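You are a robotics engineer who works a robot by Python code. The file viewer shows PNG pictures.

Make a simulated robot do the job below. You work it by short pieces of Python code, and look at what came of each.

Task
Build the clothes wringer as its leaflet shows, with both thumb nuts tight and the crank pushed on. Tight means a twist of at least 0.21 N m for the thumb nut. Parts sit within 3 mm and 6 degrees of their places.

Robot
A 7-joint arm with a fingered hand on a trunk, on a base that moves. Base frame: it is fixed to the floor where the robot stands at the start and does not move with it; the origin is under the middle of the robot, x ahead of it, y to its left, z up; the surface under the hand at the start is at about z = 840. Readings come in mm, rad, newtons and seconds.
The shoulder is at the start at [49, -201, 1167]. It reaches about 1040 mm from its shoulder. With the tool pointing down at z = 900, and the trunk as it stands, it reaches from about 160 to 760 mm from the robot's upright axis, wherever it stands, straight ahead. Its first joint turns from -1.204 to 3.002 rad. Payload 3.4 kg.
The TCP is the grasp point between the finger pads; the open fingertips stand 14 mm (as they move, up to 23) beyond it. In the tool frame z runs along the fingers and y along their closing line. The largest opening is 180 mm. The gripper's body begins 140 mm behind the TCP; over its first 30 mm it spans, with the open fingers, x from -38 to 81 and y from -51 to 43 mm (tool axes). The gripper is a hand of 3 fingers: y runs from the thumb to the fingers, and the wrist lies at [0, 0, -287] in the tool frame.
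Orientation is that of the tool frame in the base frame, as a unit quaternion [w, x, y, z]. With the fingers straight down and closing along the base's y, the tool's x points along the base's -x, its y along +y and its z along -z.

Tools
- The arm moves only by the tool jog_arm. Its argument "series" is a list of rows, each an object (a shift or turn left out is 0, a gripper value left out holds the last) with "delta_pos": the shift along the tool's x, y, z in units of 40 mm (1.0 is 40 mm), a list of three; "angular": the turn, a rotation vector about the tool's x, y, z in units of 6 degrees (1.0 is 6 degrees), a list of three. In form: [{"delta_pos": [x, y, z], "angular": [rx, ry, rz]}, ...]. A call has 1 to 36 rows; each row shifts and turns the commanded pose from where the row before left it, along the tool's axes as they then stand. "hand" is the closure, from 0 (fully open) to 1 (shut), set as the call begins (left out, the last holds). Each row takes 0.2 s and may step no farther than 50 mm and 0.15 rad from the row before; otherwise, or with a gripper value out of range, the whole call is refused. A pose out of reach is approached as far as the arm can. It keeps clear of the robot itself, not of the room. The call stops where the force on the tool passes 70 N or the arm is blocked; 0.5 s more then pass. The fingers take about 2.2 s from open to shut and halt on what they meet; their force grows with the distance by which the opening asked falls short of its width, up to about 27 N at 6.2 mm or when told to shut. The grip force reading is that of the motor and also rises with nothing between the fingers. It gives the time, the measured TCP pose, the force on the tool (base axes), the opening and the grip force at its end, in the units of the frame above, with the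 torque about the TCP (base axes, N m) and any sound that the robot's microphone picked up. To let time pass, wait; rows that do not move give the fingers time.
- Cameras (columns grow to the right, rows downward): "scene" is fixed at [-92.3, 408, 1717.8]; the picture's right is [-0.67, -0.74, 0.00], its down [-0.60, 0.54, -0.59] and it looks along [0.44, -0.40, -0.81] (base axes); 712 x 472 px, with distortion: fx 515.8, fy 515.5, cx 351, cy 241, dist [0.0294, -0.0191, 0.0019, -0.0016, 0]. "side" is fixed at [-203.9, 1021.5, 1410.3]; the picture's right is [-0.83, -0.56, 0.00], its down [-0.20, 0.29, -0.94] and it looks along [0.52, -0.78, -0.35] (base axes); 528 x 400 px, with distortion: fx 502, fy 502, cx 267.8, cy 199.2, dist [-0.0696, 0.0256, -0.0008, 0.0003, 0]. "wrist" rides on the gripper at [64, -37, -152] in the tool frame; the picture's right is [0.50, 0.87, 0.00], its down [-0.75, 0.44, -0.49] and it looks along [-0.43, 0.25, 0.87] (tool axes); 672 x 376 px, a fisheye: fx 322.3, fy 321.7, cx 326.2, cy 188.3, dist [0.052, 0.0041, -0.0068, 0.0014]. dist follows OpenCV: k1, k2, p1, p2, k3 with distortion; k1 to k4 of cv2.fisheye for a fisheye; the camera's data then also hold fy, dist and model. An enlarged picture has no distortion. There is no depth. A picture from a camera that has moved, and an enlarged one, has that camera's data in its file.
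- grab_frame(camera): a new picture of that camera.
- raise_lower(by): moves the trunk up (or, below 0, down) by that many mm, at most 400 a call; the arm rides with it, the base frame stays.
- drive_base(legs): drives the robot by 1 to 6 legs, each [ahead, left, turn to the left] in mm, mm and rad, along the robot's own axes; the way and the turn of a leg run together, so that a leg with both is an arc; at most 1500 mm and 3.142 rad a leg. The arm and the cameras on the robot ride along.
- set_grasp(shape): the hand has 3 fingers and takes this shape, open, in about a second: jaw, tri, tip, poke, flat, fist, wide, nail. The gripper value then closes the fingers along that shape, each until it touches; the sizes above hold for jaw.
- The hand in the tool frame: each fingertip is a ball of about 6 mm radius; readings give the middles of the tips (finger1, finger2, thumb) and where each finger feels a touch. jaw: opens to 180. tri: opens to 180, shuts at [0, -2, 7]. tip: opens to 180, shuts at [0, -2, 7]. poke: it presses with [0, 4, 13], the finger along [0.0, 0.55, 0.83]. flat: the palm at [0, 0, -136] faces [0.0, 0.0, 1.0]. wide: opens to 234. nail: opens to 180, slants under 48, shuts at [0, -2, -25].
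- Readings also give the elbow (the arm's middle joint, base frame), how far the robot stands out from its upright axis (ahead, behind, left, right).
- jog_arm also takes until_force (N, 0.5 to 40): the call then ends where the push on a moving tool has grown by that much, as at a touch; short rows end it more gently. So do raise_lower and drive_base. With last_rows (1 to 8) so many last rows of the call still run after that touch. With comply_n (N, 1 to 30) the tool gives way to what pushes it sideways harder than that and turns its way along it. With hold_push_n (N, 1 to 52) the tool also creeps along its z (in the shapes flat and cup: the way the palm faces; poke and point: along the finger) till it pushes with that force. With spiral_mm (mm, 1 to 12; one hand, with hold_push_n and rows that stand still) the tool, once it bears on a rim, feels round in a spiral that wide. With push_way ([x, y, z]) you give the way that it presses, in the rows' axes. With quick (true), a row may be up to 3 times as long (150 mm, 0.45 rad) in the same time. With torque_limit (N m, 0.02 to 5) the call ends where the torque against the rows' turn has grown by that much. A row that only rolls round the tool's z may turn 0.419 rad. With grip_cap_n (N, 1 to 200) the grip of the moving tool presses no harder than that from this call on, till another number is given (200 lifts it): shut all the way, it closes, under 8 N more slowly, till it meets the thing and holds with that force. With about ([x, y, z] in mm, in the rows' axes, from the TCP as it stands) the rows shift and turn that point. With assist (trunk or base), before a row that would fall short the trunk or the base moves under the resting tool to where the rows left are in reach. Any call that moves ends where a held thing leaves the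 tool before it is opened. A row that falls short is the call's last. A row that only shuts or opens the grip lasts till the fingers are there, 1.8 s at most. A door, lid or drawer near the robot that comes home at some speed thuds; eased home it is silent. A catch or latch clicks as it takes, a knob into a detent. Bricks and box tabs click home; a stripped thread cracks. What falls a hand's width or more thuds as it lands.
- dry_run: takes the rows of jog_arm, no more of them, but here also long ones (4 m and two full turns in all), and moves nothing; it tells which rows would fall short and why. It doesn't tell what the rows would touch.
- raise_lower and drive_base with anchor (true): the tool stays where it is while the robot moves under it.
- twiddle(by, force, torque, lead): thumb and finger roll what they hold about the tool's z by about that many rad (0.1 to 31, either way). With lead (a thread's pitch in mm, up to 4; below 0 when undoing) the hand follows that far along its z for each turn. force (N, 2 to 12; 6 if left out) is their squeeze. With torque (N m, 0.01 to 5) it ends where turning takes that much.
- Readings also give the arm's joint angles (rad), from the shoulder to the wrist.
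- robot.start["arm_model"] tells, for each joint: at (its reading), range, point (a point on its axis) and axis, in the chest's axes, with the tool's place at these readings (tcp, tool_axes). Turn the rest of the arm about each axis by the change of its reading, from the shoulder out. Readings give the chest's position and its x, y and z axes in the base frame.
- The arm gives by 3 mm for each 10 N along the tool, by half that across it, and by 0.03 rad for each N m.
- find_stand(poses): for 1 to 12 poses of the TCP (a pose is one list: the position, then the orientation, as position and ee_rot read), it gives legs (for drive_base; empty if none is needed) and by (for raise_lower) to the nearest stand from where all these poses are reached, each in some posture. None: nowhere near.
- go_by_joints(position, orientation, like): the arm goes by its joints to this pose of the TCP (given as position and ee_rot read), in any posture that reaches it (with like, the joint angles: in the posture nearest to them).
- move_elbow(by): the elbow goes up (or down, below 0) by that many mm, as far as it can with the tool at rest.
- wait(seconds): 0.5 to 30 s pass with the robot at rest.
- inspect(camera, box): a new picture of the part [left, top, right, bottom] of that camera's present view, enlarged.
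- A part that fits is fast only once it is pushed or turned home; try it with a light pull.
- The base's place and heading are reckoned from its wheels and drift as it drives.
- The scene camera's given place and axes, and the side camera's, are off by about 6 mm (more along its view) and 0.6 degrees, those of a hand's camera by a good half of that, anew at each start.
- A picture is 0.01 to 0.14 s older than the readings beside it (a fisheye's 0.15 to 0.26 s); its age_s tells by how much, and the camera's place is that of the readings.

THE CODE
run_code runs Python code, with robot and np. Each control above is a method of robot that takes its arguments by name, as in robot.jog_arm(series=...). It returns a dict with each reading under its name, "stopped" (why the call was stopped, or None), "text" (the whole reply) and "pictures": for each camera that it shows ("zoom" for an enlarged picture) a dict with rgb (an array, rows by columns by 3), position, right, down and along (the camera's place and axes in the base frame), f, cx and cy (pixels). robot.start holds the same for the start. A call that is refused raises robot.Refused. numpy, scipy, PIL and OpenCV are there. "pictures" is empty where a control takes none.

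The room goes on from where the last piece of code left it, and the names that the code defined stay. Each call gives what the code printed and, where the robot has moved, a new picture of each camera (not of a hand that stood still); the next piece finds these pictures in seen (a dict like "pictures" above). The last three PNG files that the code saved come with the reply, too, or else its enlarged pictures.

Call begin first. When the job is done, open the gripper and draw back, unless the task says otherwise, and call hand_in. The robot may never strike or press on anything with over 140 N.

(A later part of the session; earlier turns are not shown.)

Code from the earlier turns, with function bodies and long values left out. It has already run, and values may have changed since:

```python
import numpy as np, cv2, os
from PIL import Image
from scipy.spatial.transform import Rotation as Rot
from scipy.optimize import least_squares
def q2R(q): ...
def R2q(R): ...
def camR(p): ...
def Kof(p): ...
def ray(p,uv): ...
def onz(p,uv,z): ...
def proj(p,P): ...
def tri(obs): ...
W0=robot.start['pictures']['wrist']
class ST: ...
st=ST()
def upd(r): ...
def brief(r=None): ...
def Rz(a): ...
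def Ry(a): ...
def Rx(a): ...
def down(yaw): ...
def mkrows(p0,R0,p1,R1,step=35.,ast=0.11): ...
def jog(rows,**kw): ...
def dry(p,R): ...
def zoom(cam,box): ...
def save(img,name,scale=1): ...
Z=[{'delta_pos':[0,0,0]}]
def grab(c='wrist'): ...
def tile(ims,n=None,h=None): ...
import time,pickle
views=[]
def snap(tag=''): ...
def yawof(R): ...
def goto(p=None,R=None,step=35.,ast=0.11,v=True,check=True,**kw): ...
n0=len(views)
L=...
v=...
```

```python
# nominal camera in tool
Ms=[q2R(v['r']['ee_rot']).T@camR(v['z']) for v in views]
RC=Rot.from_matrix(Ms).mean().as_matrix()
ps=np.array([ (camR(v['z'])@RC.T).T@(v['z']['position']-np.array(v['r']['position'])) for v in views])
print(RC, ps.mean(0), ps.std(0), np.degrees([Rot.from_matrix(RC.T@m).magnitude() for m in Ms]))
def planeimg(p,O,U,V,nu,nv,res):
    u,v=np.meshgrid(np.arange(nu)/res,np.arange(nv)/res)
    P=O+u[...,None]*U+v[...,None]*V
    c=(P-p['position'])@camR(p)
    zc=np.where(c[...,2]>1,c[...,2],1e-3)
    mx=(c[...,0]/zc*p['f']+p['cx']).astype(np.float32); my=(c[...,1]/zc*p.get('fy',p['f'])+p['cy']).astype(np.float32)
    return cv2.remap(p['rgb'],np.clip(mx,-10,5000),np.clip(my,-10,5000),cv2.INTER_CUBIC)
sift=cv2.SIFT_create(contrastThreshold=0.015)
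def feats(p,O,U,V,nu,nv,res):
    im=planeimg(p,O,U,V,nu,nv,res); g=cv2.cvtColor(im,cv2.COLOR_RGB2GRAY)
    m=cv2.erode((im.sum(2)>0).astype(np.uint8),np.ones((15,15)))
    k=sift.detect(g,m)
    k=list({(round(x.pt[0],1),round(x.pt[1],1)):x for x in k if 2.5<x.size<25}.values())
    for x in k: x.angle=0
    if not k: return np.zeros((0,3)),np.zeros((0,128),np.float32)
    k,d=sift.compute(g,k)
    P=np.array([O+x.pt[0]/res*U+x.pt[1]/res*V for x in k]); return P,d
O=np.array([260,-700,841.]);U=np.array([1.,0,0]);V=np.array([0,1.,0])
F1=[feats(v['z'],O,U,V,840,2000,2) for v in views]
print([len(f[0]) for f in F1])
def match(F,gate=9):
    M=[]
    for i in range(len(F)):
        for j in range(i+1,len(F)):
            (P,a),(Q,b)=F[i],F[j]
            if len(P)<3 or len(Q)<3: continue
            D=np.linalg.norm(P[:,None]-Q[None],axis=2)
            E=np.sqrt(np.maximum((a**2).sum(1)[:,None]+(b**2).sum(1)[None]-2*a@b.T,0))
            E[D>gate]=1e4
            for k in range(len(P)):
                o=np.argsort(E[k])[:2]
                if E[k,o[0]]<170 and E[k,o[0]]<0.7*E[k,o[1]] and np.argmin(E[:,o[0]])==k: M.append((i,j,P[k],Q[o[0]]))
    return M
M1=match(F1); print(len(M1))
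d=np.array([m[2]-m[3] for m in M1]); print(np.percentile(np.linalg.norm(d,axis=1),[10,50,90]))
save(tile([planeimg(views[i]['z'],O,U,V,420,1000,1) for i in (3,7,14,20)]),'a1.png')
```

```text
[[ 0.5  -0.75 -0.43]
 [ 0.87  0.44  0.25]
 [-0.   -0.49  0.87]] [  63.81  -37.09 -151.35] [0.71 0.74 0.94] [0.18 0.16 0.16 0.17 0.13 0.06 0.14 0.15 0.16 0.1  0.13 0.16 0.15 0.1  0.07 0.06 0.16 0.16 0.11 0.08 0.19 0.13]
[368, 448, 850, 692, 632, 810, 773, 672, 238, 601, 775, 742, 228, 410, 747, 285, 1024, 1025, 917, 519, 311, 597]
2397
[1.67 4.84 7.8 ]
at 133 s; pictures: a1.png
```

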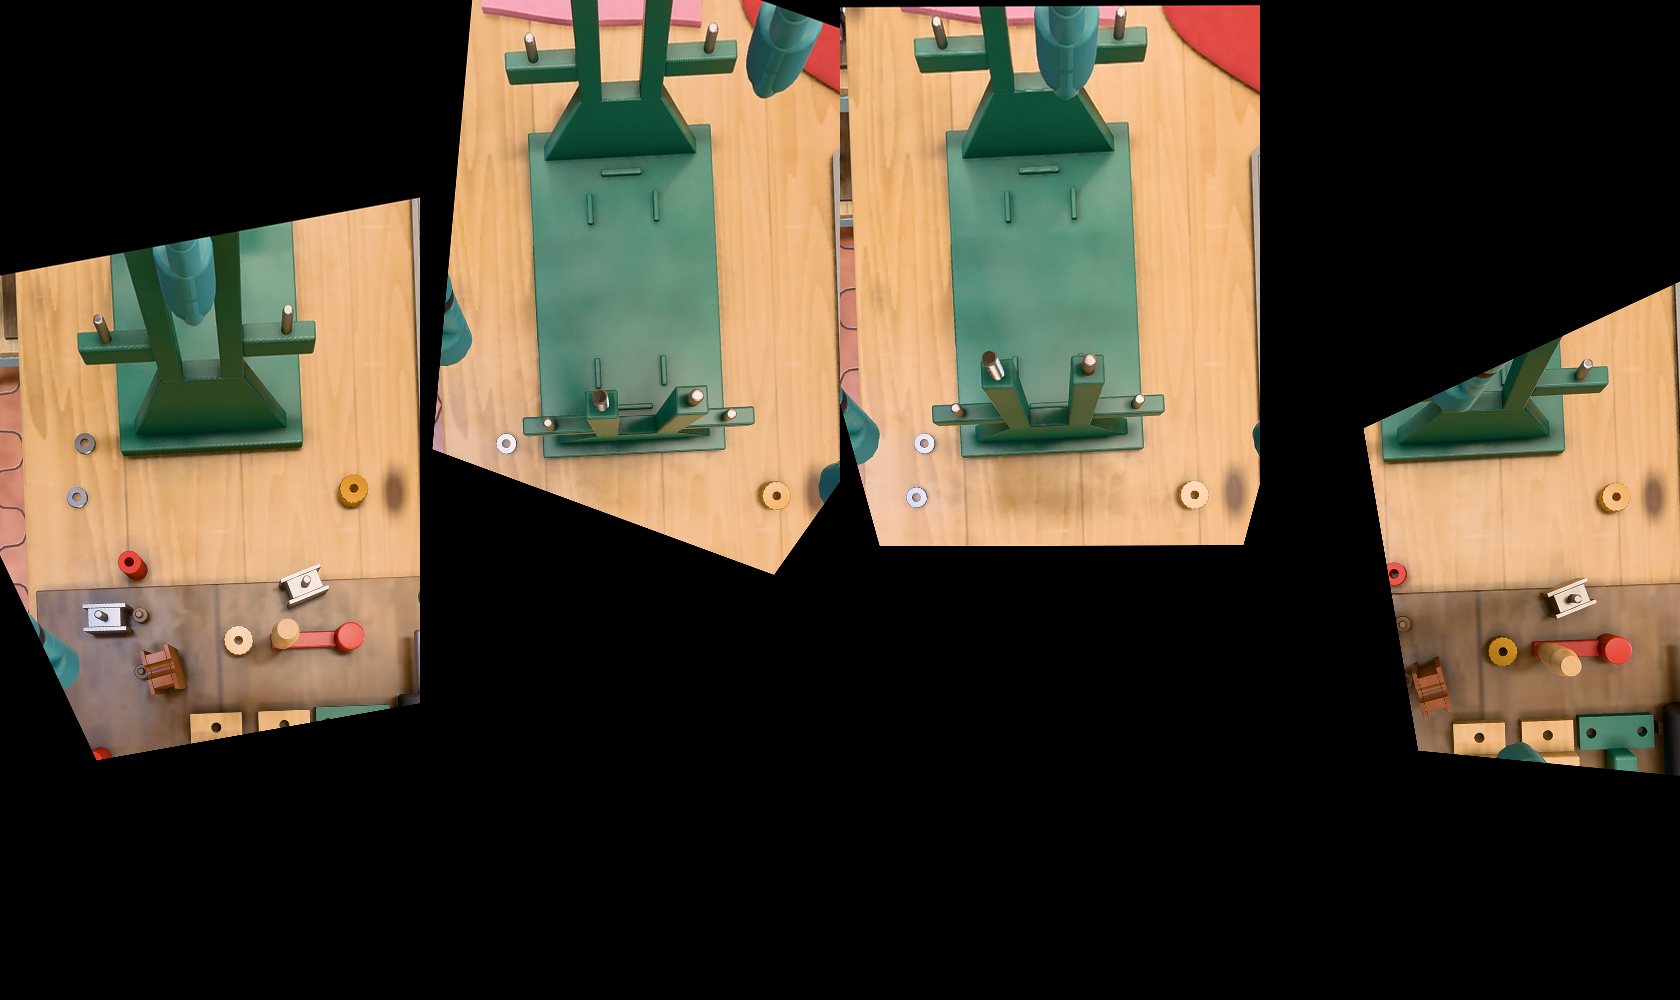

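```python
def tracks(M):
    par={}
    def f(a):
        while par.setdefault(a,a)!=a: a=par[a]
        return a
    for i,j,P,Q in M:
        a=(i,)+tuple(np.round(P,3));b=(j,)+tuple(np.round(Q,3)); par[f(a)]=f(b)
    G={}
    for a in list(par): G.setdefault(f(a),[]).append(a)
    return [g for g in G.values() if len({a[0] for a in g})==len(g)]
T=tracks(M1); print(len(T),np.bincount([len(t) for t in T]))
T=[t for t in T if len(t)>=3]
Cp=np.array([v['z']['position'] for v in views]); CR=np.array([Rot.from_matrix(camR(v['z'])).as_matrix() for v in views])
def build(T):
    vi=np.array([a[0] for t in T for a in t]); ti=np.array([k for k,t in enumerate(T) for a in t])
    P=np.array([a[1:] for t in T for a in t]); dc=np.einsum('nji,nj->ni',CR[vi],P-Cp[vi]); dc/=np.linalg.norm(dc,axis=1,keepdims=True)
    return vi,ti,dc
def resid(x,B,pv=None,ret=False):
    vi,ti,dc=B
    R=CR@Rot.from_rotvec(x[3:6]/1000).as_matrix(); p=Cp+CR@x[:3]
    if pv is not None:
        R=Rot.from_rotvec(pv[:,3:]/1000).as_matrix()@R; p=p+pv[:,:3]
    d=np.einsum('nij,nj->ni',R[vi],dc); Mx=np.eye(3)-d[:,:,None]*d[:,None,:]
    A=np.zeros((ti.max()+1,3,3));b=np.zeros((ti.max()+1,3)); np.add.at(A,ti,Mx); np.add.at(b,ti,np.einsum('nij,nj->ni',Mx,p[vi]))
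    X=np.linalg.solve(A+1e-9*np.eye(3),b[...,None])[...,0]
    e=np.einsum('nij,nj->ni',Mx,X[ti]-p[vi]); 
    e=e/np.linalg.norm(X[ti]-p[vi],axis=1,keepdims=True)*400
    return (e,X) if ret else e.ravel()
B=build(T)
s=least_squares(lambda x:np.r_[resid(x,B),x[:3]/3*.3,x[3:]/6*.3],np.zeros(6),loss='cauchy',f_scale=0.3); print(s.x)
e,X=resid(s.x,B,ret=True); en=np.linalg.norm(e,axis=1); print(np.percentile(en,[25,50,75,90]))
good=[k for k in range(len(T)) if en[B[1]==k].max()<1.5]; T2=[T[k] for k in good]; B2=build(T2); print(len(T2))
s=least_squares(lambda x:np.r_[resid(x,B2),x[:3]/3*.3,x[3:]/6*.3],s.x,loss='cauchy',f_scale=0.3); print(s.x, np.sqrt(np.diag(np.linalg.inv(s.jac.T@s.jac)))*.3)
e,X=resid(s.x,B2,ret=True); en=np.linalg.norm(e,axis=1); print(np.percentile(en,[25,50,75,90]))
for i in range(len(views)): print(i,(B2[0]==i).sum(),np.median(e[B2[0]==i],axis=0) if (B2[0]==i).any() else '')
print(np.histogram(X[:,2],bins=np.arange(830,860,1.0)))
```

```text
1113 [  0   0 827 159  60  38  15   7   6   0   1]
[ -0.09  14.11 -30.51   1.93  -5.52   0.43]
[0.42 0.7  1.12 1.73]
218
[ -0.07  14.25 -30.57   2.21  -5.62   0.95] [0.24 3.68 6.44 0.69 0.5  0.34]
[0.39 0.61 0.89 1.1 ]
0 12 [-0.55 -0.1  -0.12]
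1 25 [-0.18 -0.47  0.22]
2 35 [ 0.48 -0.05 -0.01]
3 51 [-0.24 -0.01  0.15]
4 19 [-0.02  0.37 -0.01]
5 51 [-0.28 -0.2  -0.06]
6 60 [-0.11 -0.37 -0.19]
7 43 [-0.6   0.19 -0.06]
8 23 [0.37 0.1  0.13]
9 29 [-0.24  0.06  0.  ]
10 34 [-0.06  0.33  0.26]
11 19 [ 0.36 -0.51 -0.57]
12 15 [-0.32  0.16 -0.18]
13 37 [ 0.41 -0.05  0.02]
14 54 [-0.12 -0.17  0.02]
15 34 [-0.   -0.34 -0.06]
16 64 [0.21 0.35 0.22]
17 44 [-0.21 -0.09 -0.  ]
18 34 [-0.03 -0.48 -0.1 ]
19 52 [ 0.12 -0.02 -0.01]
20 41 [0.8  0.43 0.27]
21 47 [ 0.26  0.48 -0.41]
(array([0, 0, 0, 0, 0, 0, 0, 0, 0, 0, 0, 0, 0, 0, 0, 0, 0, 0, 0, 0, 0, 0, 1, 0, 0, 0, 0, 0, 1]), array([830., 831., 832., 833., 834., 835., 836., 837., 838., 839., 840., 841., 842., 843., 844., 845., 846., 847., 848., 849., 850., 851., 852., 853., 854.,
       855., 856., 857., 858., 859.]))
at 133 s; pictures: none, as the robot has not moved
```

```python
for k in range(3):
    r=robot.grab_frame(camera='wrist'); w=r['pictures']['wrist']
    print(r.get('position'),r.get('ee_rot'),w['position'],np.round(w['along'],4).tolist())
    r=robot.wait(seconds=0.5); print('  wait',r['position'],r['ee_rot'])
for k in range(5):
    r=upd(robot.jog_arm(series=Z)); w=grab()
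    print(r['position'],r['ee_rot'],w['position'],np.round(w['along'],4).tolist())
print(r['text'])
```

```text
None None [ 486.9  -26.7 1202.5] [0.0851, -0.4867, -0.8694]
  wait [499.9, -99.1, 1049.5] [0.0, 0.82, 0.573, -0.001]
None None [ 486.9  -26.7 1202.5] [0.0852, -0.4868, -0.8694]
  wait [499.9, -99.2, 1049.5] [0.0, 0.82, 0.573, -0.001]
None None [ 486.9  -26.7 1202.5] [0.0851, -0.4868, -0.8694]
  wait [499.9, -99.2, 1049.6] [0.0, 0.82, 0.573, -0.001]
[499.9, -99.1, 1049.6] [0.0, 0.82, 0.573, -0.001] [ 486.9  -26.7 1202.5] [0.0851, -0.4868, -0.8694]
[499.9, -99.1, 1049.5] [0.0, 0.82, 0.573, -0.001] [ 486.9  -26.7 1202.5] [0.0852, -0.4867, -0.8694]
[499.9, -99.1, 1049.5] [0.0, 0.82, 0.573, -0.001] [ 486.9  -26.7 1202.5] [0.0852, -0.4867, -0.8694]
[499.9, -99.1, 1049.5] [0.0, 0.82, 0.573, -0.001] [ 486.9  -26.7 1202.5] [0.0851, -0.4867, -0.8694]
[499.9, -99.1, 1049.6] [0.0, 0.82, 0.573, -0.001] [ 486.8  -26.7 1202.5] [0.0852, -0.4867, -0.8694]
clock: 136.1
position: [499.9, -99.1, 1049.6]
ee_rot: [0.0, 0.82, 0.573, -0.001]
contact_force: [0.1, -0.9, 0.1]
mean force: [0.32, -0.24, 0.0]
wrist_torque: [-0.04, 0.0, 0.0]
width: 179.3
finger_force: 0.1
shape: jaw
fingertips: [[83.5, 48.2, 8.6], [-83.4, 47.7, 8.3], [0.0, -95.7, 7.5]]
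joint angles: [1.628, 0.7, -1.454, 2.094, 1.665, -1.682, 1.751]
elbow: [337.1, -424.6, 1298.8]
joints allow a turn about the tool's z of: [1.222, -4.712]
trunk travel left (down, up): [-387.0, 155.0]
robot x, y, heading: [-1.5, -2.5, 0.001]
stands out: [583.0, 256.0, 238.0, 500.0]
chest position: [9.7, -5.9, 1281.7]
chest axes: [[0.9998, 0.0001, -0.0219], [0.0, 1.0, 0.0037], [0.0219, -0.0037, 0.9998]]
at 136 s; pictures: scene, wrist, side
```

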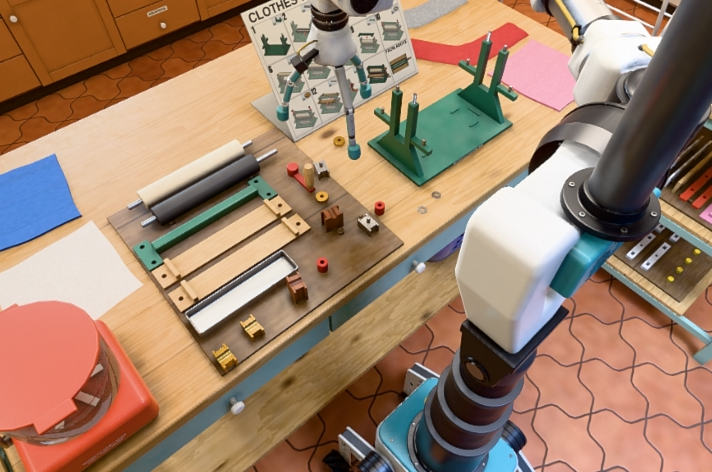

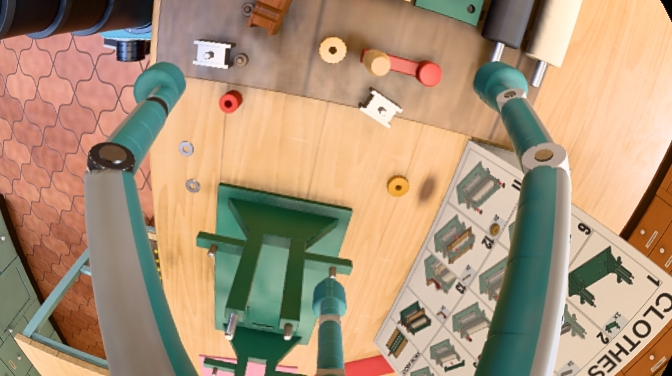

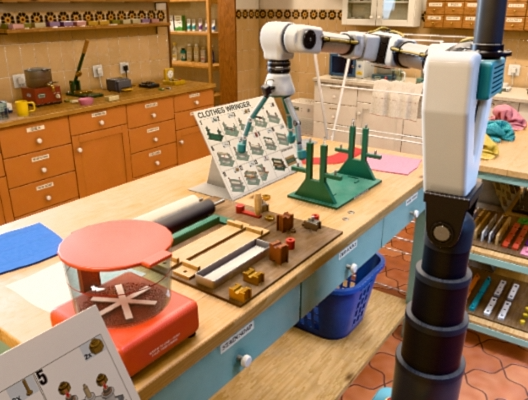

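```python
PC=np.array([63.8,-37.1,-151.4])
def camtcp(w):
    R=Rot.from_matrix(camR(w)).as_matrix()@RC.T; return w['position']-R@PC,R
p_,R_=camtcp(grab())
st.cp=(st.p+p_)/2; st.cR=Rot.from_matrix([st.R,R_]).mean().as_matrix()
def ol(p=None,R=None):
    p=st.cp if p is None else np.array(p,float); R=st.cR if R is None else R
    rows=mkrows(st.cp,st.cR,p,R)
    t=robot.dry_run(series=rows)['text'].split('\n')[0]
    if not t.startswith('every row'): raise RuntimeError(t)
    jog(rows); st.cp=p; st.cR=R
    e0=st.p-p
    v=snap('c'); v['cp']=p;v['cR']=R
    p_,R_=camtcp(v['w'])
    print(p,'e0',e0,'tcp',st.p-p,Rot.from_matrix(st.R@R.T).as_rotvec()*1000,'cam',p_-p,Rot.from_matrix(R_@R.T).as_rotvec()*1000)
n1=len(views)
ol([500,-100,1080]);ol([470,-130,1080]);ol([470,-130,1040]);ol([470,-100,1060]);ol([470,-100,1061]);ol([471,-100,1061])
ol(R=Rx(25)@down(-110));ol(R=Ry(20)@down(-110));ol(R=down(-30));ol(R=Ry(25)@down(-30));ol(R=Rx(-20)@down(-30))
ol([480,-150,1080],Rx(-25)@down(50));ol([450,-150,1080],Ry(-20)@down(20));ol([480,-100,1060],down(0))
save(tile([v['z']['rgb'] for v in views[n1+5:]],5,300),'a1.png')
```

```text
[ 500. -100. 1080.] e0 [-0.1  0.2 -1.3] tcp [ 0.1  0.2 -1.3] [ 0.63  0.66 -0.79] cam [ 1.4   0.31 -1.99] [ 0.18 -0.38  0.36]
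[ 470. -130. 1080.] e0 [ 1.7  2.2 -0.7] tcp [ 1.7  2.3 -0.5] [ 0.63  0.66 -0.79] cam [ 0.74  1.46 -1.68] [ 1.3  -0.   -1.02]
[ 470. -130. 1040.] e0 [ 1.5  0.1 -2.2] tcp [ 1.4  0.2 -2.4] [ 0.63  0.66 -0.79] cam [ 1.87 -0.68 -2.55] [-0.33 -0.72 -0.65]
[ 470. -100. 1060.] e0 [ 1.8  0.4 -1.5] tcp [ 1.9  0.5 -1.7] [ 0.63  0.66 -0.79] cam [ 1.79 -0.29 -1.56] [-0.42  0.28  0.23]
[ 470. -100. 1061.] e0 [ 1.4  0.8 -1.7] tcp [ 1.4  0.9 -1.6] [ 0.63  0.66 -0.79] cam [ 1.09 -0.21 -2.55] [-0.48  0.48 -0.65]
[ 471. -100. 1061.] e0 [ 1.5  0.6 -0.5] tcp [ 1.4  0.7 -0.4] [ 0.63  0.66 -0.79] cam [ 1.24 -0.72 -1.84] [-0.53 -0.65 -1.  ]
[ 471. -100. 1061.] e0 [ 1.3 -1.1 -0.7] tcp [ 1.3 -1.3 -0.8] [-4.42 -5.   -1.39] cam [ 1.2  -0.16 -0.75] [-3.33 -4.56 -3.65]
[ 471. -100. 1061.] e0 [ 1.8  0.7 -3.2] tcp [ 1.6  1.  -3.4] [ 3.85 -0.25  0.38] cam [ 0.99  0.81 -0.83] [ 2.2   1.54 -0.83]
[ 471. -100. 1061.] e0 [ 1.4  1.2 -1.9] tcp [ 1.2  1.1 -2. ] [-2.45 -1.42 -2.76] cam [ 1.24 -0.09 -1.88] [-1.96 -1.6  -1.64]
[ 471. -100. 1061.] e0 [ 1.4  0.7 -1.5] tcp [ 1.9 -0.3 -1.2] [ 2.72 -3.16 -3.22] cam [ 1.55  0.24 -1.1 ] [ 4.34 -2.06 -5.18]
[ 471. -100. 1061.] e0 [ 0.9  1.1 -0.3] tcp [ 0.9  0.8 -0.2] [ 0.96 -3.11 -3.73] cam [ 0.63  0.22 -0.77] [ 1.05 -7.15 -3.59]
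[ 480. -150. 1080.] e0 [ 0.9 -1.3 -1.8] tcp [ 0.6  0.6 -1.2] [ 2.67 -4.69 -1.09] cam [ 1.13 -0.41 -0.36] [ 1.84 -6.76 -3.03]
Traceback (most recent call last):
  File "code16", line 20, in <module>
    ol([480,-150,1080],Rx(-25)@down(50));ol([450,-150,1080],Ry(-20)@down(20));ol([480,-100,1060],down(0))
                                         ~~^^^^^^^^^^^^^^^^^^^^^^^^^^^^^^^^^^
  File "code16", line 11, in ol
    if not t.startswith('every row'): raise RuntimeError(t)
                                      ^^^^^^^^^^^^^^^^^^^^^
RuntimeError: would fall short: row 8 (row 8: joint 4 at its end (1 is at the shoulder); short by 4.0 mm and 0.105 rad; another posture of the arm reaches the last pose; with assist the robot looks for a place from which the rows are in reach)
at 161 s; pictures: scene, wrist, side, 261_zoom.png, 266_zoom.png, 271_zoom.png
```

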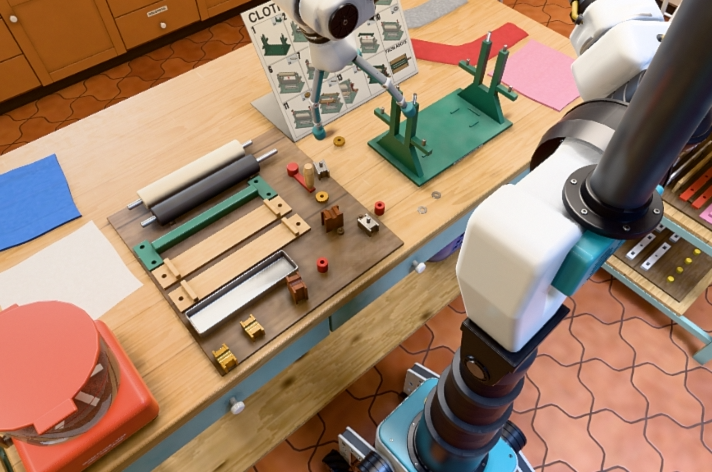

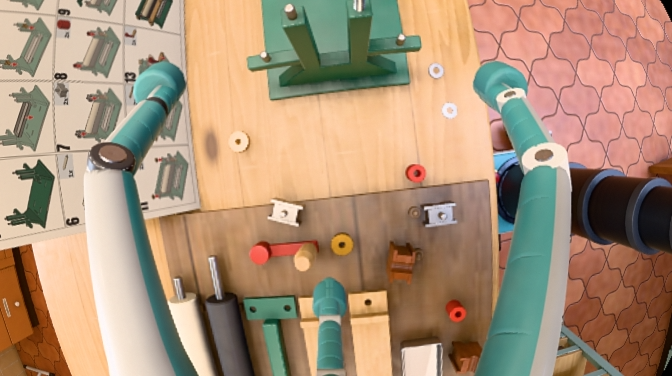

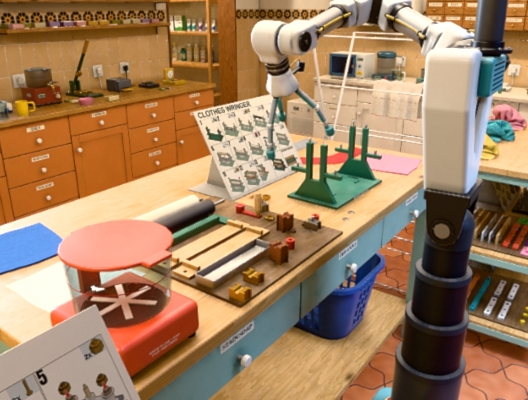

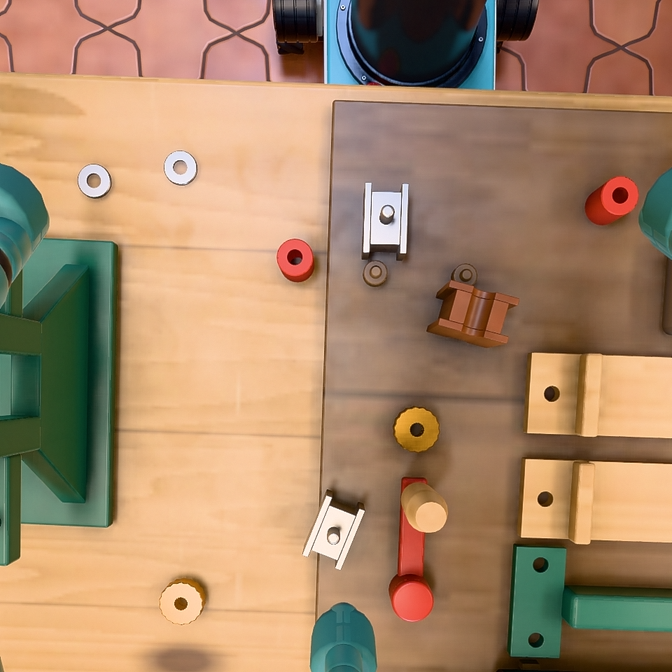

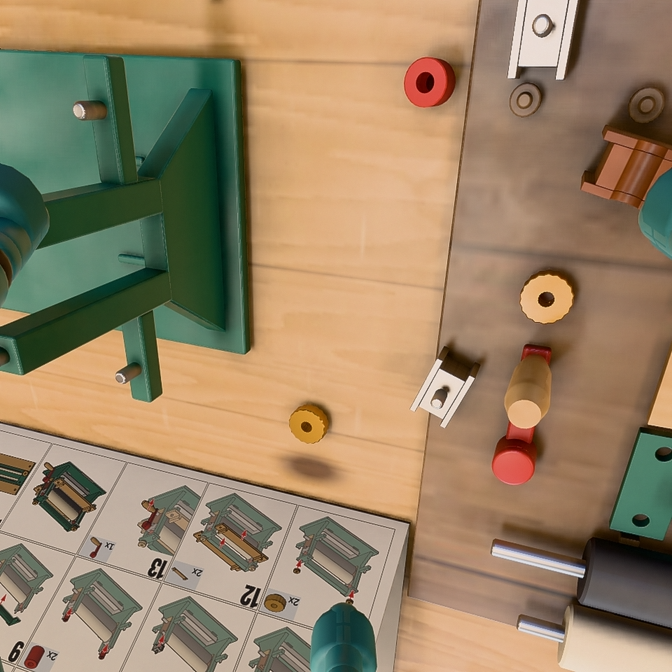

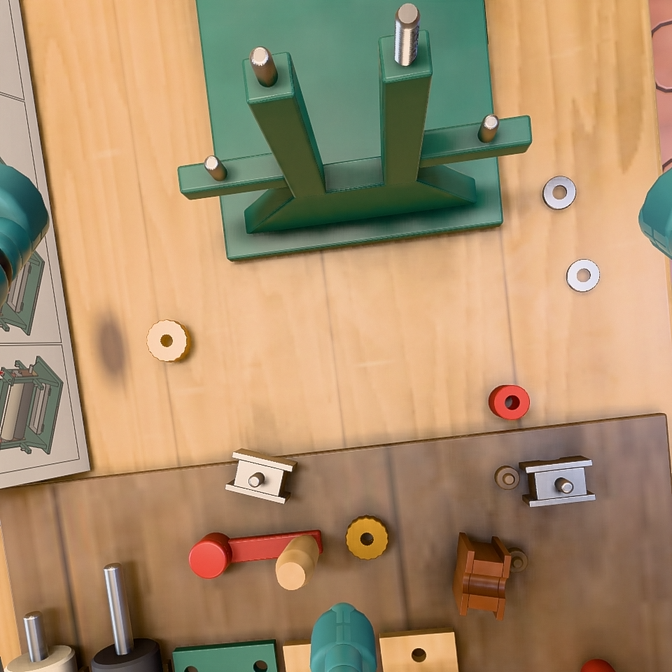

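```python
ol([490,-120,1080],Ry(-12)@down(10));ol([500,-100,1060],down(0))
F1+= [feats(v['z'],O,U,V,840,2000,2) for v in views[len(F1):]]
M1=match(F1); T=[t for t in tracks(M1) if len(t)>=3]; print(len(M1),len(T))
Cp=np.array([v['z']['position'] for v in views]); CR=np.array([Rot.from_matrix(camR(v['z'])).as_matrix() for v in views])
ps=np.array([ (CR[i]@RC.T).T@(Cp[i]-np.array(v['r']['position'])) for i,v in enumerate(views)]); print(ps.mean(0))
# prior mean of the per-view offset: half way to the TCP reading
pv0=np.array([np.r_[(np.array(v['r']['position'])+CR[i]@RC.T@PC-Cp[i])/2,np.zeros(3)] for i,v in enumerate(views)])
NV=len(views)
def fit(B,x0,fs=0.3):
    def f(x):
        e=resid(x[:6],B,x[6:].reshape(-1,6))/0.25
        e=np.sign(e)*np.sqrt(np.log1p((e*0.25/fs)**2))*fs/0.25
        return np.r_[e,x[:3]/3,x[3:6]/6,((x[6:].reshape(-1,6)-pv0)/np.array([.4,.4,.4,1,1,1])).ravel()]
    return least_squares(f,x0,max_nfev=25)
B=build(T); t0=time.time()
s=fit(B,np.r_[np.zeros(6),pv0.ravel()],0.5); print(s.x[:6],time.time()-t0)
e,X=resid(s.x[:6],B,s.x[6:].reshape(-1,6),True); en=np.linalg.norm(e,axis=1); print(np.percentile(en,[25,50,75,90]))
T2=[T[k] for k in range(len(T)) if en[B[1]==k].max()<0.6]; B2=build(T2); print(len(T2))
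s=fit(B2,s.x); print(s.x[:6],np.sqrt(np.diag(np.linalg.inv(s.jac.T@s.jac)))[:6])
pv=s.x[6:].reshape(-1,6); print(pv.std(0),(pv-pv0).std(0))
e,X=resid(s.x[:6],B2,pv,True); en=np.linalg.norm(e,axis=1); print(np.percentile(en,[25,50,75,90]))
print(np.histogram(X[:,2],bins=np.arange(830,860,1.0))[0])
```

```text
[ 490. -120. 1080.] e0 [ 1.1 -0.2 -1.9] tcp [ 1.1 -0.1 -1.8] [6.08 0.86 1.24] cam [ 0.22 -0.59 -0.91] [ 3.75 -0.95  0.96]
[ 500. -100. 1060.] e0 [ 2.1  0.2 -1.4] tcp [ 1.   0.6 -1.2] [ 0. -4. -2.] cam [-0.66  0.49 -2.18] [-0.62 -5.39 -3.35]
12734 854
[  63.77  -37.17 -151.29]
[-1.45 -0.2  -3.59  4.56 -2.73 -0.42] 12.186017274856567
[0.11 0.23 0.54 1.11]
537
[-1.31  0.03 -4.04  4.53 -3.23  0.24] [0.14 0.28 0.52 0.39 0.37 0.53]
[0.45 0.52 0.61 0.7  0.67 0.85] [0.3  0.29 0.34 0.7  0.67 0.85]
[0.07 0.13 0.22 0.33]
[ 0  0  0  0  2  2  5  4 22 84 39 14 14  7  8  4  6  6 10  6 11  8 11 13  8 17  6 10 11]
at 166 s; pictures: scene, wrist, side, 278_zoom.png, 283_zoom.png
```

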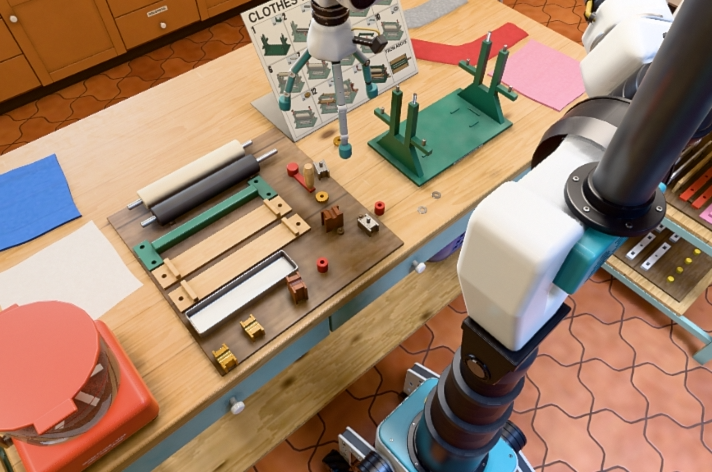

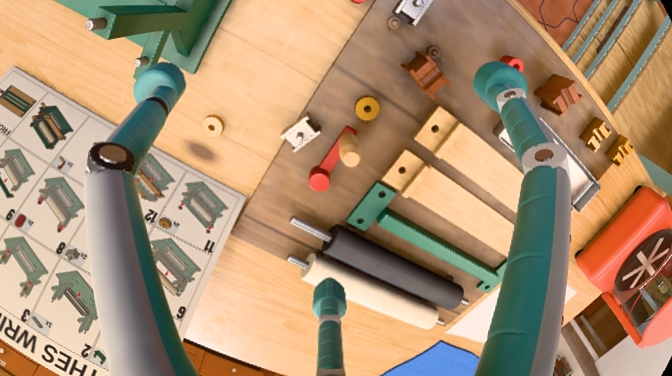

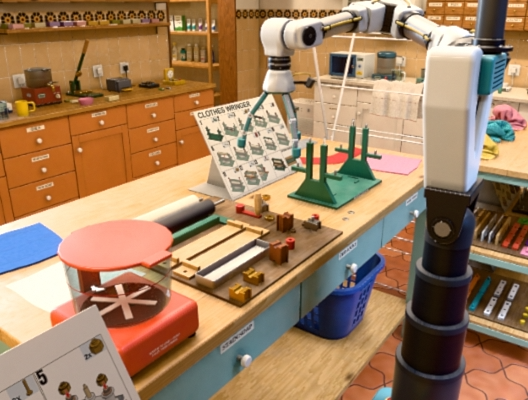

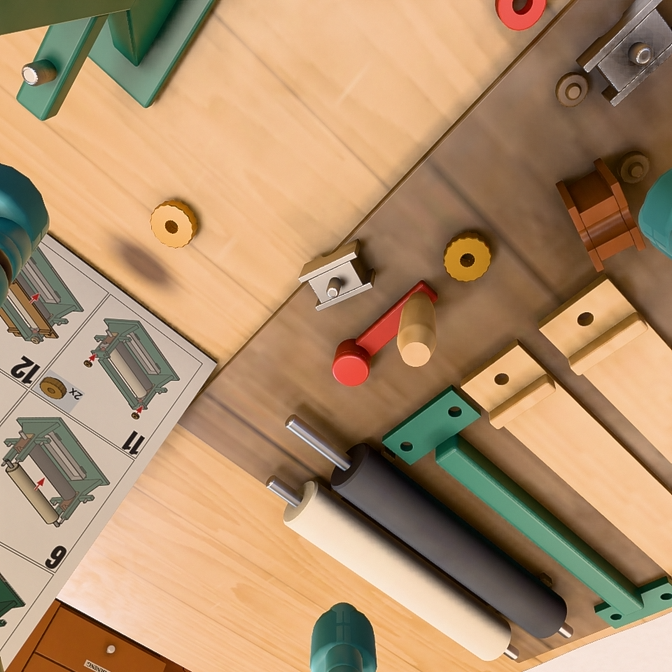

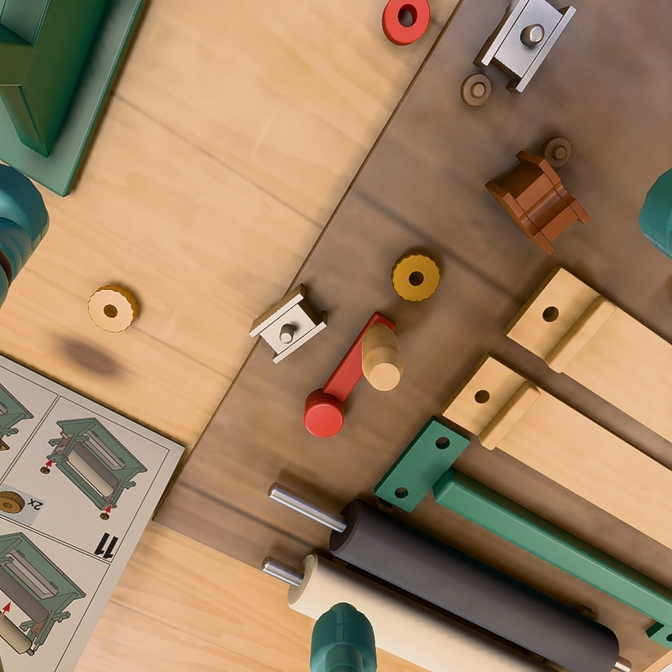

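```python
HE=s.x[:6].copy()
def fix(p,dv=None):
    q=dict(p); R0=Rot.from_matrix(camR(p)).as_matrix(); R=R0@Rot.from_rotvec(HE[3:]/1000).as_matrix(); pos=np.array(p['position'])+R0@HE[:3]
    if dv is not None: R=Rot.from_rotvec(dv[3:]/1000).as_matrix()@R; pos=pos+dv[:3]
    q['position']=pos; q['right'],q['down'],q['along']=R.T; return q
VZ=[fix(v['z'],pv[i]) for i,v in enumerate(views)]
RCt=RC@Rot.from_rotvec(HE[3:]/1000).as_matrix(); PCt=PC+RC@HE[:3]; print(PCt)
from PIL import ImageDraw
def ortho(p,c,half,res=8,U=(0,-1,0),V=(-1,0,0)):
    # picture: up = +x , right = -y (seen from above, robot at the bottom)
    U=np.array(U,float);V=np.array(V,float); hu,hv=(half,half) if np.isscalar(half) else half
    return planeimg(p,np.array(c,float)-U*hu-V*hv,U,V,int(2*hu*res)+1,int(2*hv*res)+1,res)
def grid(im,c,half,res=8,stp=5,lab='',U=(0,-1,0),V=(-1,0,0),lines=True):
    hu,hv=(half,half) if np.isscalar(half) else half
    I=Image.fromarray(im).convert('RGBA'); ov=Image.new('RGBA',I.size,(0,0,0,0)); d=ImageDraw.Draw(ov)
    cu=np.dot(c,U);cv=np.dot(c,V); su=np.sign(np.sum(U)); sv=np.sign(np.sum(V))
    for k in range(int(np.ceil((cu-hu)/stp)),int(np.floor((cu+hu)/stp))+1):
        x=(k*stp-cu+hu)*res; d.line([(x,0),(x,I.size[1] if lines else 8)],fill=(255,255,255,70 if lines else 255))
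        if k%2==0: d.text((x+2,0),'%g'%(su*k*stp),fill=(255,255,0,255))
    for k in range(int(np.ceil((cv-hv)/stp)),int(np.floor((cv+hv)/stp))+1):
        y=(k*stp-cv+hv)*res; d.line([(0,y),(I.size[0] if lines else 8,y)],fill=(255,255,255,70 if lines else 255))
        if k%2==0: d.text((0,y+1),'%g'%(sv*k*stp),fill=(255,255,0,255))
    d.text((30,I.size[1]-12),lab,fill=(0,255,255,255))
    return np.array(Image.alpha_composite(I,ov).convert('RGB'))
def visible(p,c,m=25):
    cc=(np.array(c)-p['position'])@camR(p)
    if cc[2]<20: return False
    u=cc[0]/cc[2]*p['f']+p['cx'];v=cc[1]/cc[2]*p['f']+p['cy']; H,W=p['rgb'].shape[:2]
    return m<u<W-m and m<v<H-m
def show(i,name,sc=1.5): save(VZ[i]['rgb'],name,sc)
show(14,'a1.png');show(11,'a2.png');show(16,'a3.png')
```

```text
[  64.85  -39.22 -154.93]
at 166 s; pictures: a1.png, a2.png, a3.png
```

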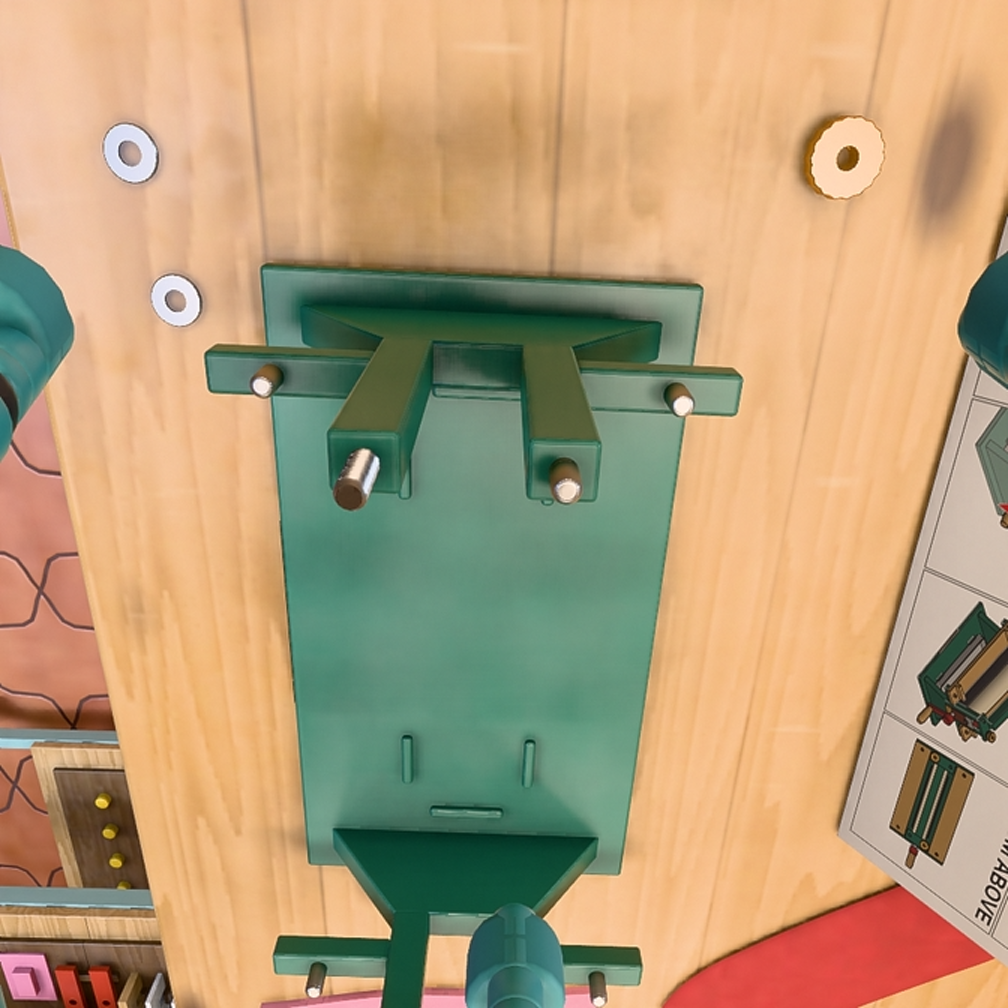

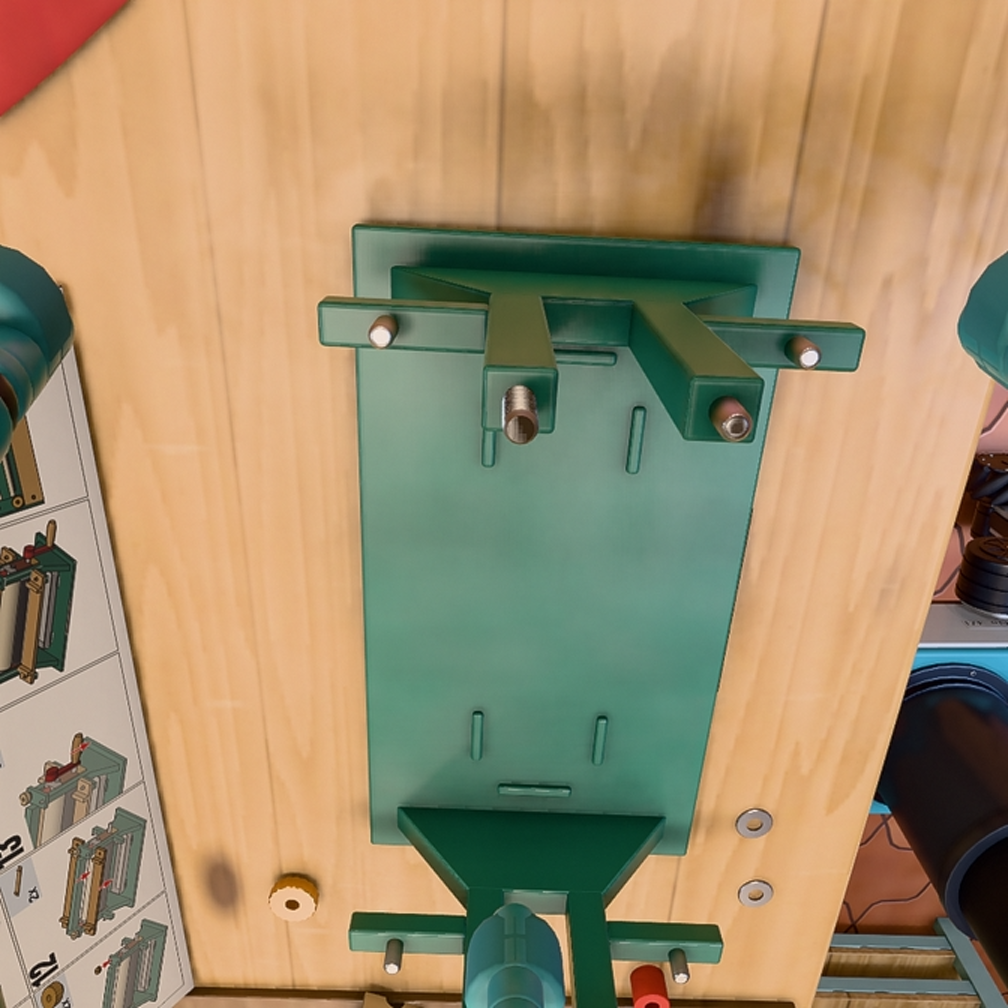

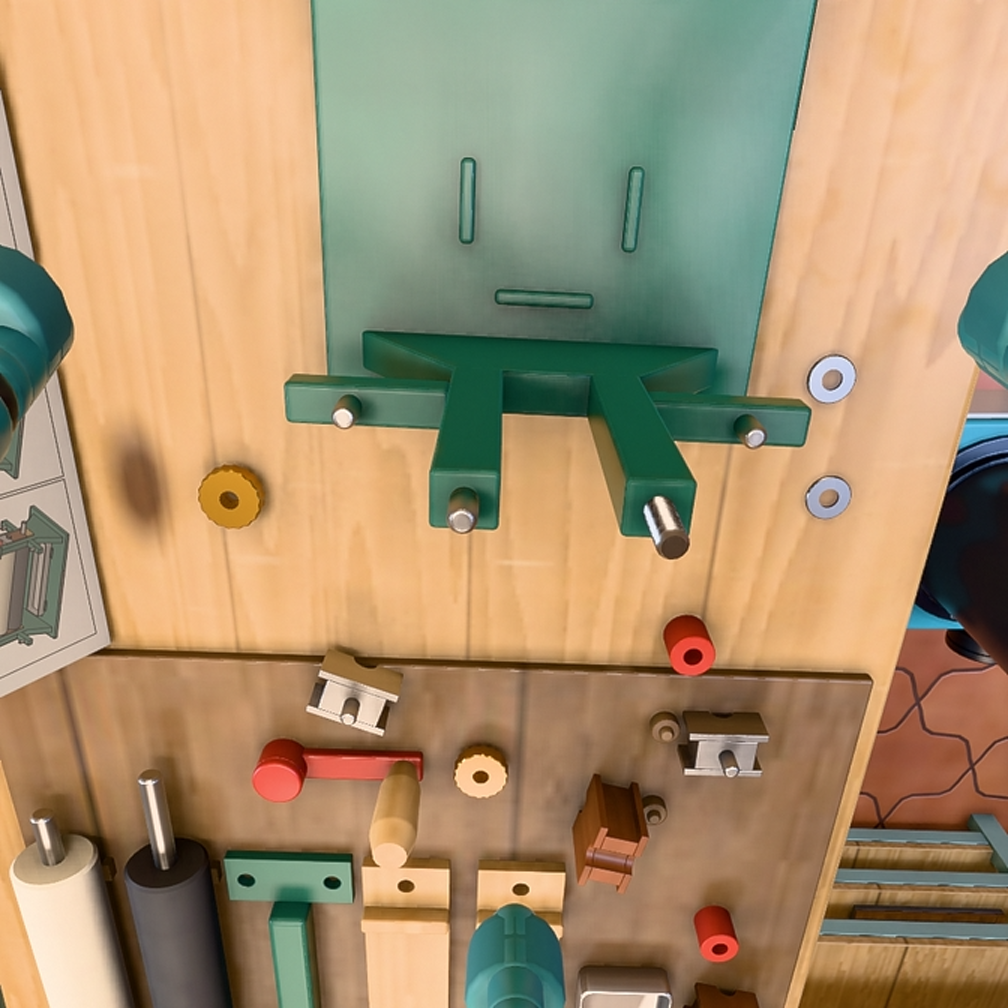

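```python
def up(uv,sc=1.5): return (np.array(uv,float)+0.5)/sc-0.5
def t2(*obs):
    X,e=tri([(VZ[i],up(uv)) for i,uv in obs]); return X,e
for n,a,b in [('Lstud top',(351,493),(672,543)),('Lpin top',(566,489),(462,519)),('Larm pin front',(261,385),(755,438)),('Larm pin back',(683,405),(343,417)),
  ('post f corner a',(330,432),(686,539)),('post b corner',(599,443),(430,528)),('post b corner2',(530,439),(498,529)),('post b corner3',(596,500),(432,470)),('arm tip f',(208,352),(805,446)),('arm tip b',(741,376),(287,421)),('slot floor',(433,343),(588,417)),('slot floor2',(523,346),(503,413)),('washer',(175,300),(831,378)),('nut',(847,157),(229,499))]:
    print(n,*t2((14,a),(16,b)))
print('rib',*t2((14,(466,811)),(11,(577,357))))
print('rib',*t2((16,(544,298)),(11,(534,790))))
print('Rarm pin front',*t2((14,(313,993)),(11,(808,357))))
print('Rarm pin back',*t2((14,(599,1000)),(11,(380,338))))
print('base corner',*t2((14,(311,864)),(11,(799,248))))
print('base corner',*t2((14,(619,874)),(11,(353,226))))
print('base corner',*t2((14,(261,266)),(11,(685,855))))
print('base corner',*t2((14,(703,286)),(11,(372,843))))
```

```text
Lstud top [ 444.21 -263.92 1050.28] [0.16, 0.16]
Lpin top [ 493.02 -266.42 1041.33] [0.02, 0.02]
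Larm pin front [ 402.71 -261.61  957.97] [0.06, 0.06]
Larm pin back [ 534.55 -268.6   957.89] [0.08, 0.08]
post f corner a [ 436.65 -256.16 1029.08] [0.2, 0.2]
post b corner [ 501.7  -259.23 1029.  ] [0.18, 0.18]
post b corner2 [ 484.73 -258.48 1027.9 ] [0.15, 0.15]
post b corner3 [ 501.18 -274.1  1027.89] [0.34, 0.34]
arm tip f [ 382.24 -254.57  943.21] [0.92, 0.92]
arm tip b [ 555.9  -263.23  942.64] [0.27, 0.27]
slot floor [ 453.23 -257.3   916.28] [0.35, 0.35]
slot floor2 [ 484.38 -258.62  915.62] [0.59, 0.59]
washer [ 340.09 -253.79  839.98] [0.23, 0.23]
nut [ 609.44 -202.33  850.43] [0.08, 0.08]
rib [ 453.87 -516.44  854.93] [1.82, 1.82]
rib [ 467.34 -289.46  855.8 ] [0.01, 0.01]
Rarm pin front [ 388.74 -537.32  958.27] [0.08, 0.08]
Rarm pin back [ 520.34 -543.27  957.66] [0.14, 0.14]
base corner [ 365.07 -557.79  851.29] [0.5, 0.5]
base corner [ 542.36 -566.38  850.99] [0.14, 0.14]
base corner [ 380.66 -239.42  851.59] [0.1, 0.1]
base corner [ 558.74 -248.11  850.96] [0.25, 0.25]
at 166 s; pictures: none, as the robot has not moved
```

```python
FO=np.array([461.59,-402.70,0]); FY=-2.93
def Fw(x,y,z): return FO+Rz(FY)@np.array([x,y,z],float)
def Fl(P): return Rz(FY).T@(np.array(P,float)-FO)
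def tolocal(p,O=None,R=None):
    O=FO if O is None else np.array(O,float); R=Rz(FY) if R is None else R
    q=dict(p); q['position']=R.T@(p['position']-O)
    for k in('right','down','along'): q[k]=R.T@p[k]
    return q
def best(c,VV,n=4,m=40):
    c=np.array(c,float); L=[(np.linalg.norm(p['position']-c)/max(0.1,((p['position']-c)/np.linalg.norm(p['position']-c))[2])**2,i) for i,p in enumerate(VV) if visible(p,c,m)]
    return [i for _,i in sorted(L)[:n]]
VL=[tolocal(p) for p in VZ]
def multi(c,half,VV,n=4,res=8,ids=None,**kw):
    return [grid(ortho(VV[i],c,half,res),c,half,res,lab='v%d z%.1f'%(i,c[2]),**kw) for i in (ids or best(c,VV,n))]
save(tile(multi([0,138,1028.6],(16,42),VL,6,res=9)),'a1.png')
save(tile(multi([0,-138,1028.6],(16,42),VL,6,res=9)),'a2.png')
save(tile(multi([0,95,855.6],(32,42),VL,3,res=7)+multi([0,-95,855.6],(32,42),VL,3,res=7),3),'a3.png')
```

```text
at 166 s; pictures: a1.png, a2.png, a3.png
```

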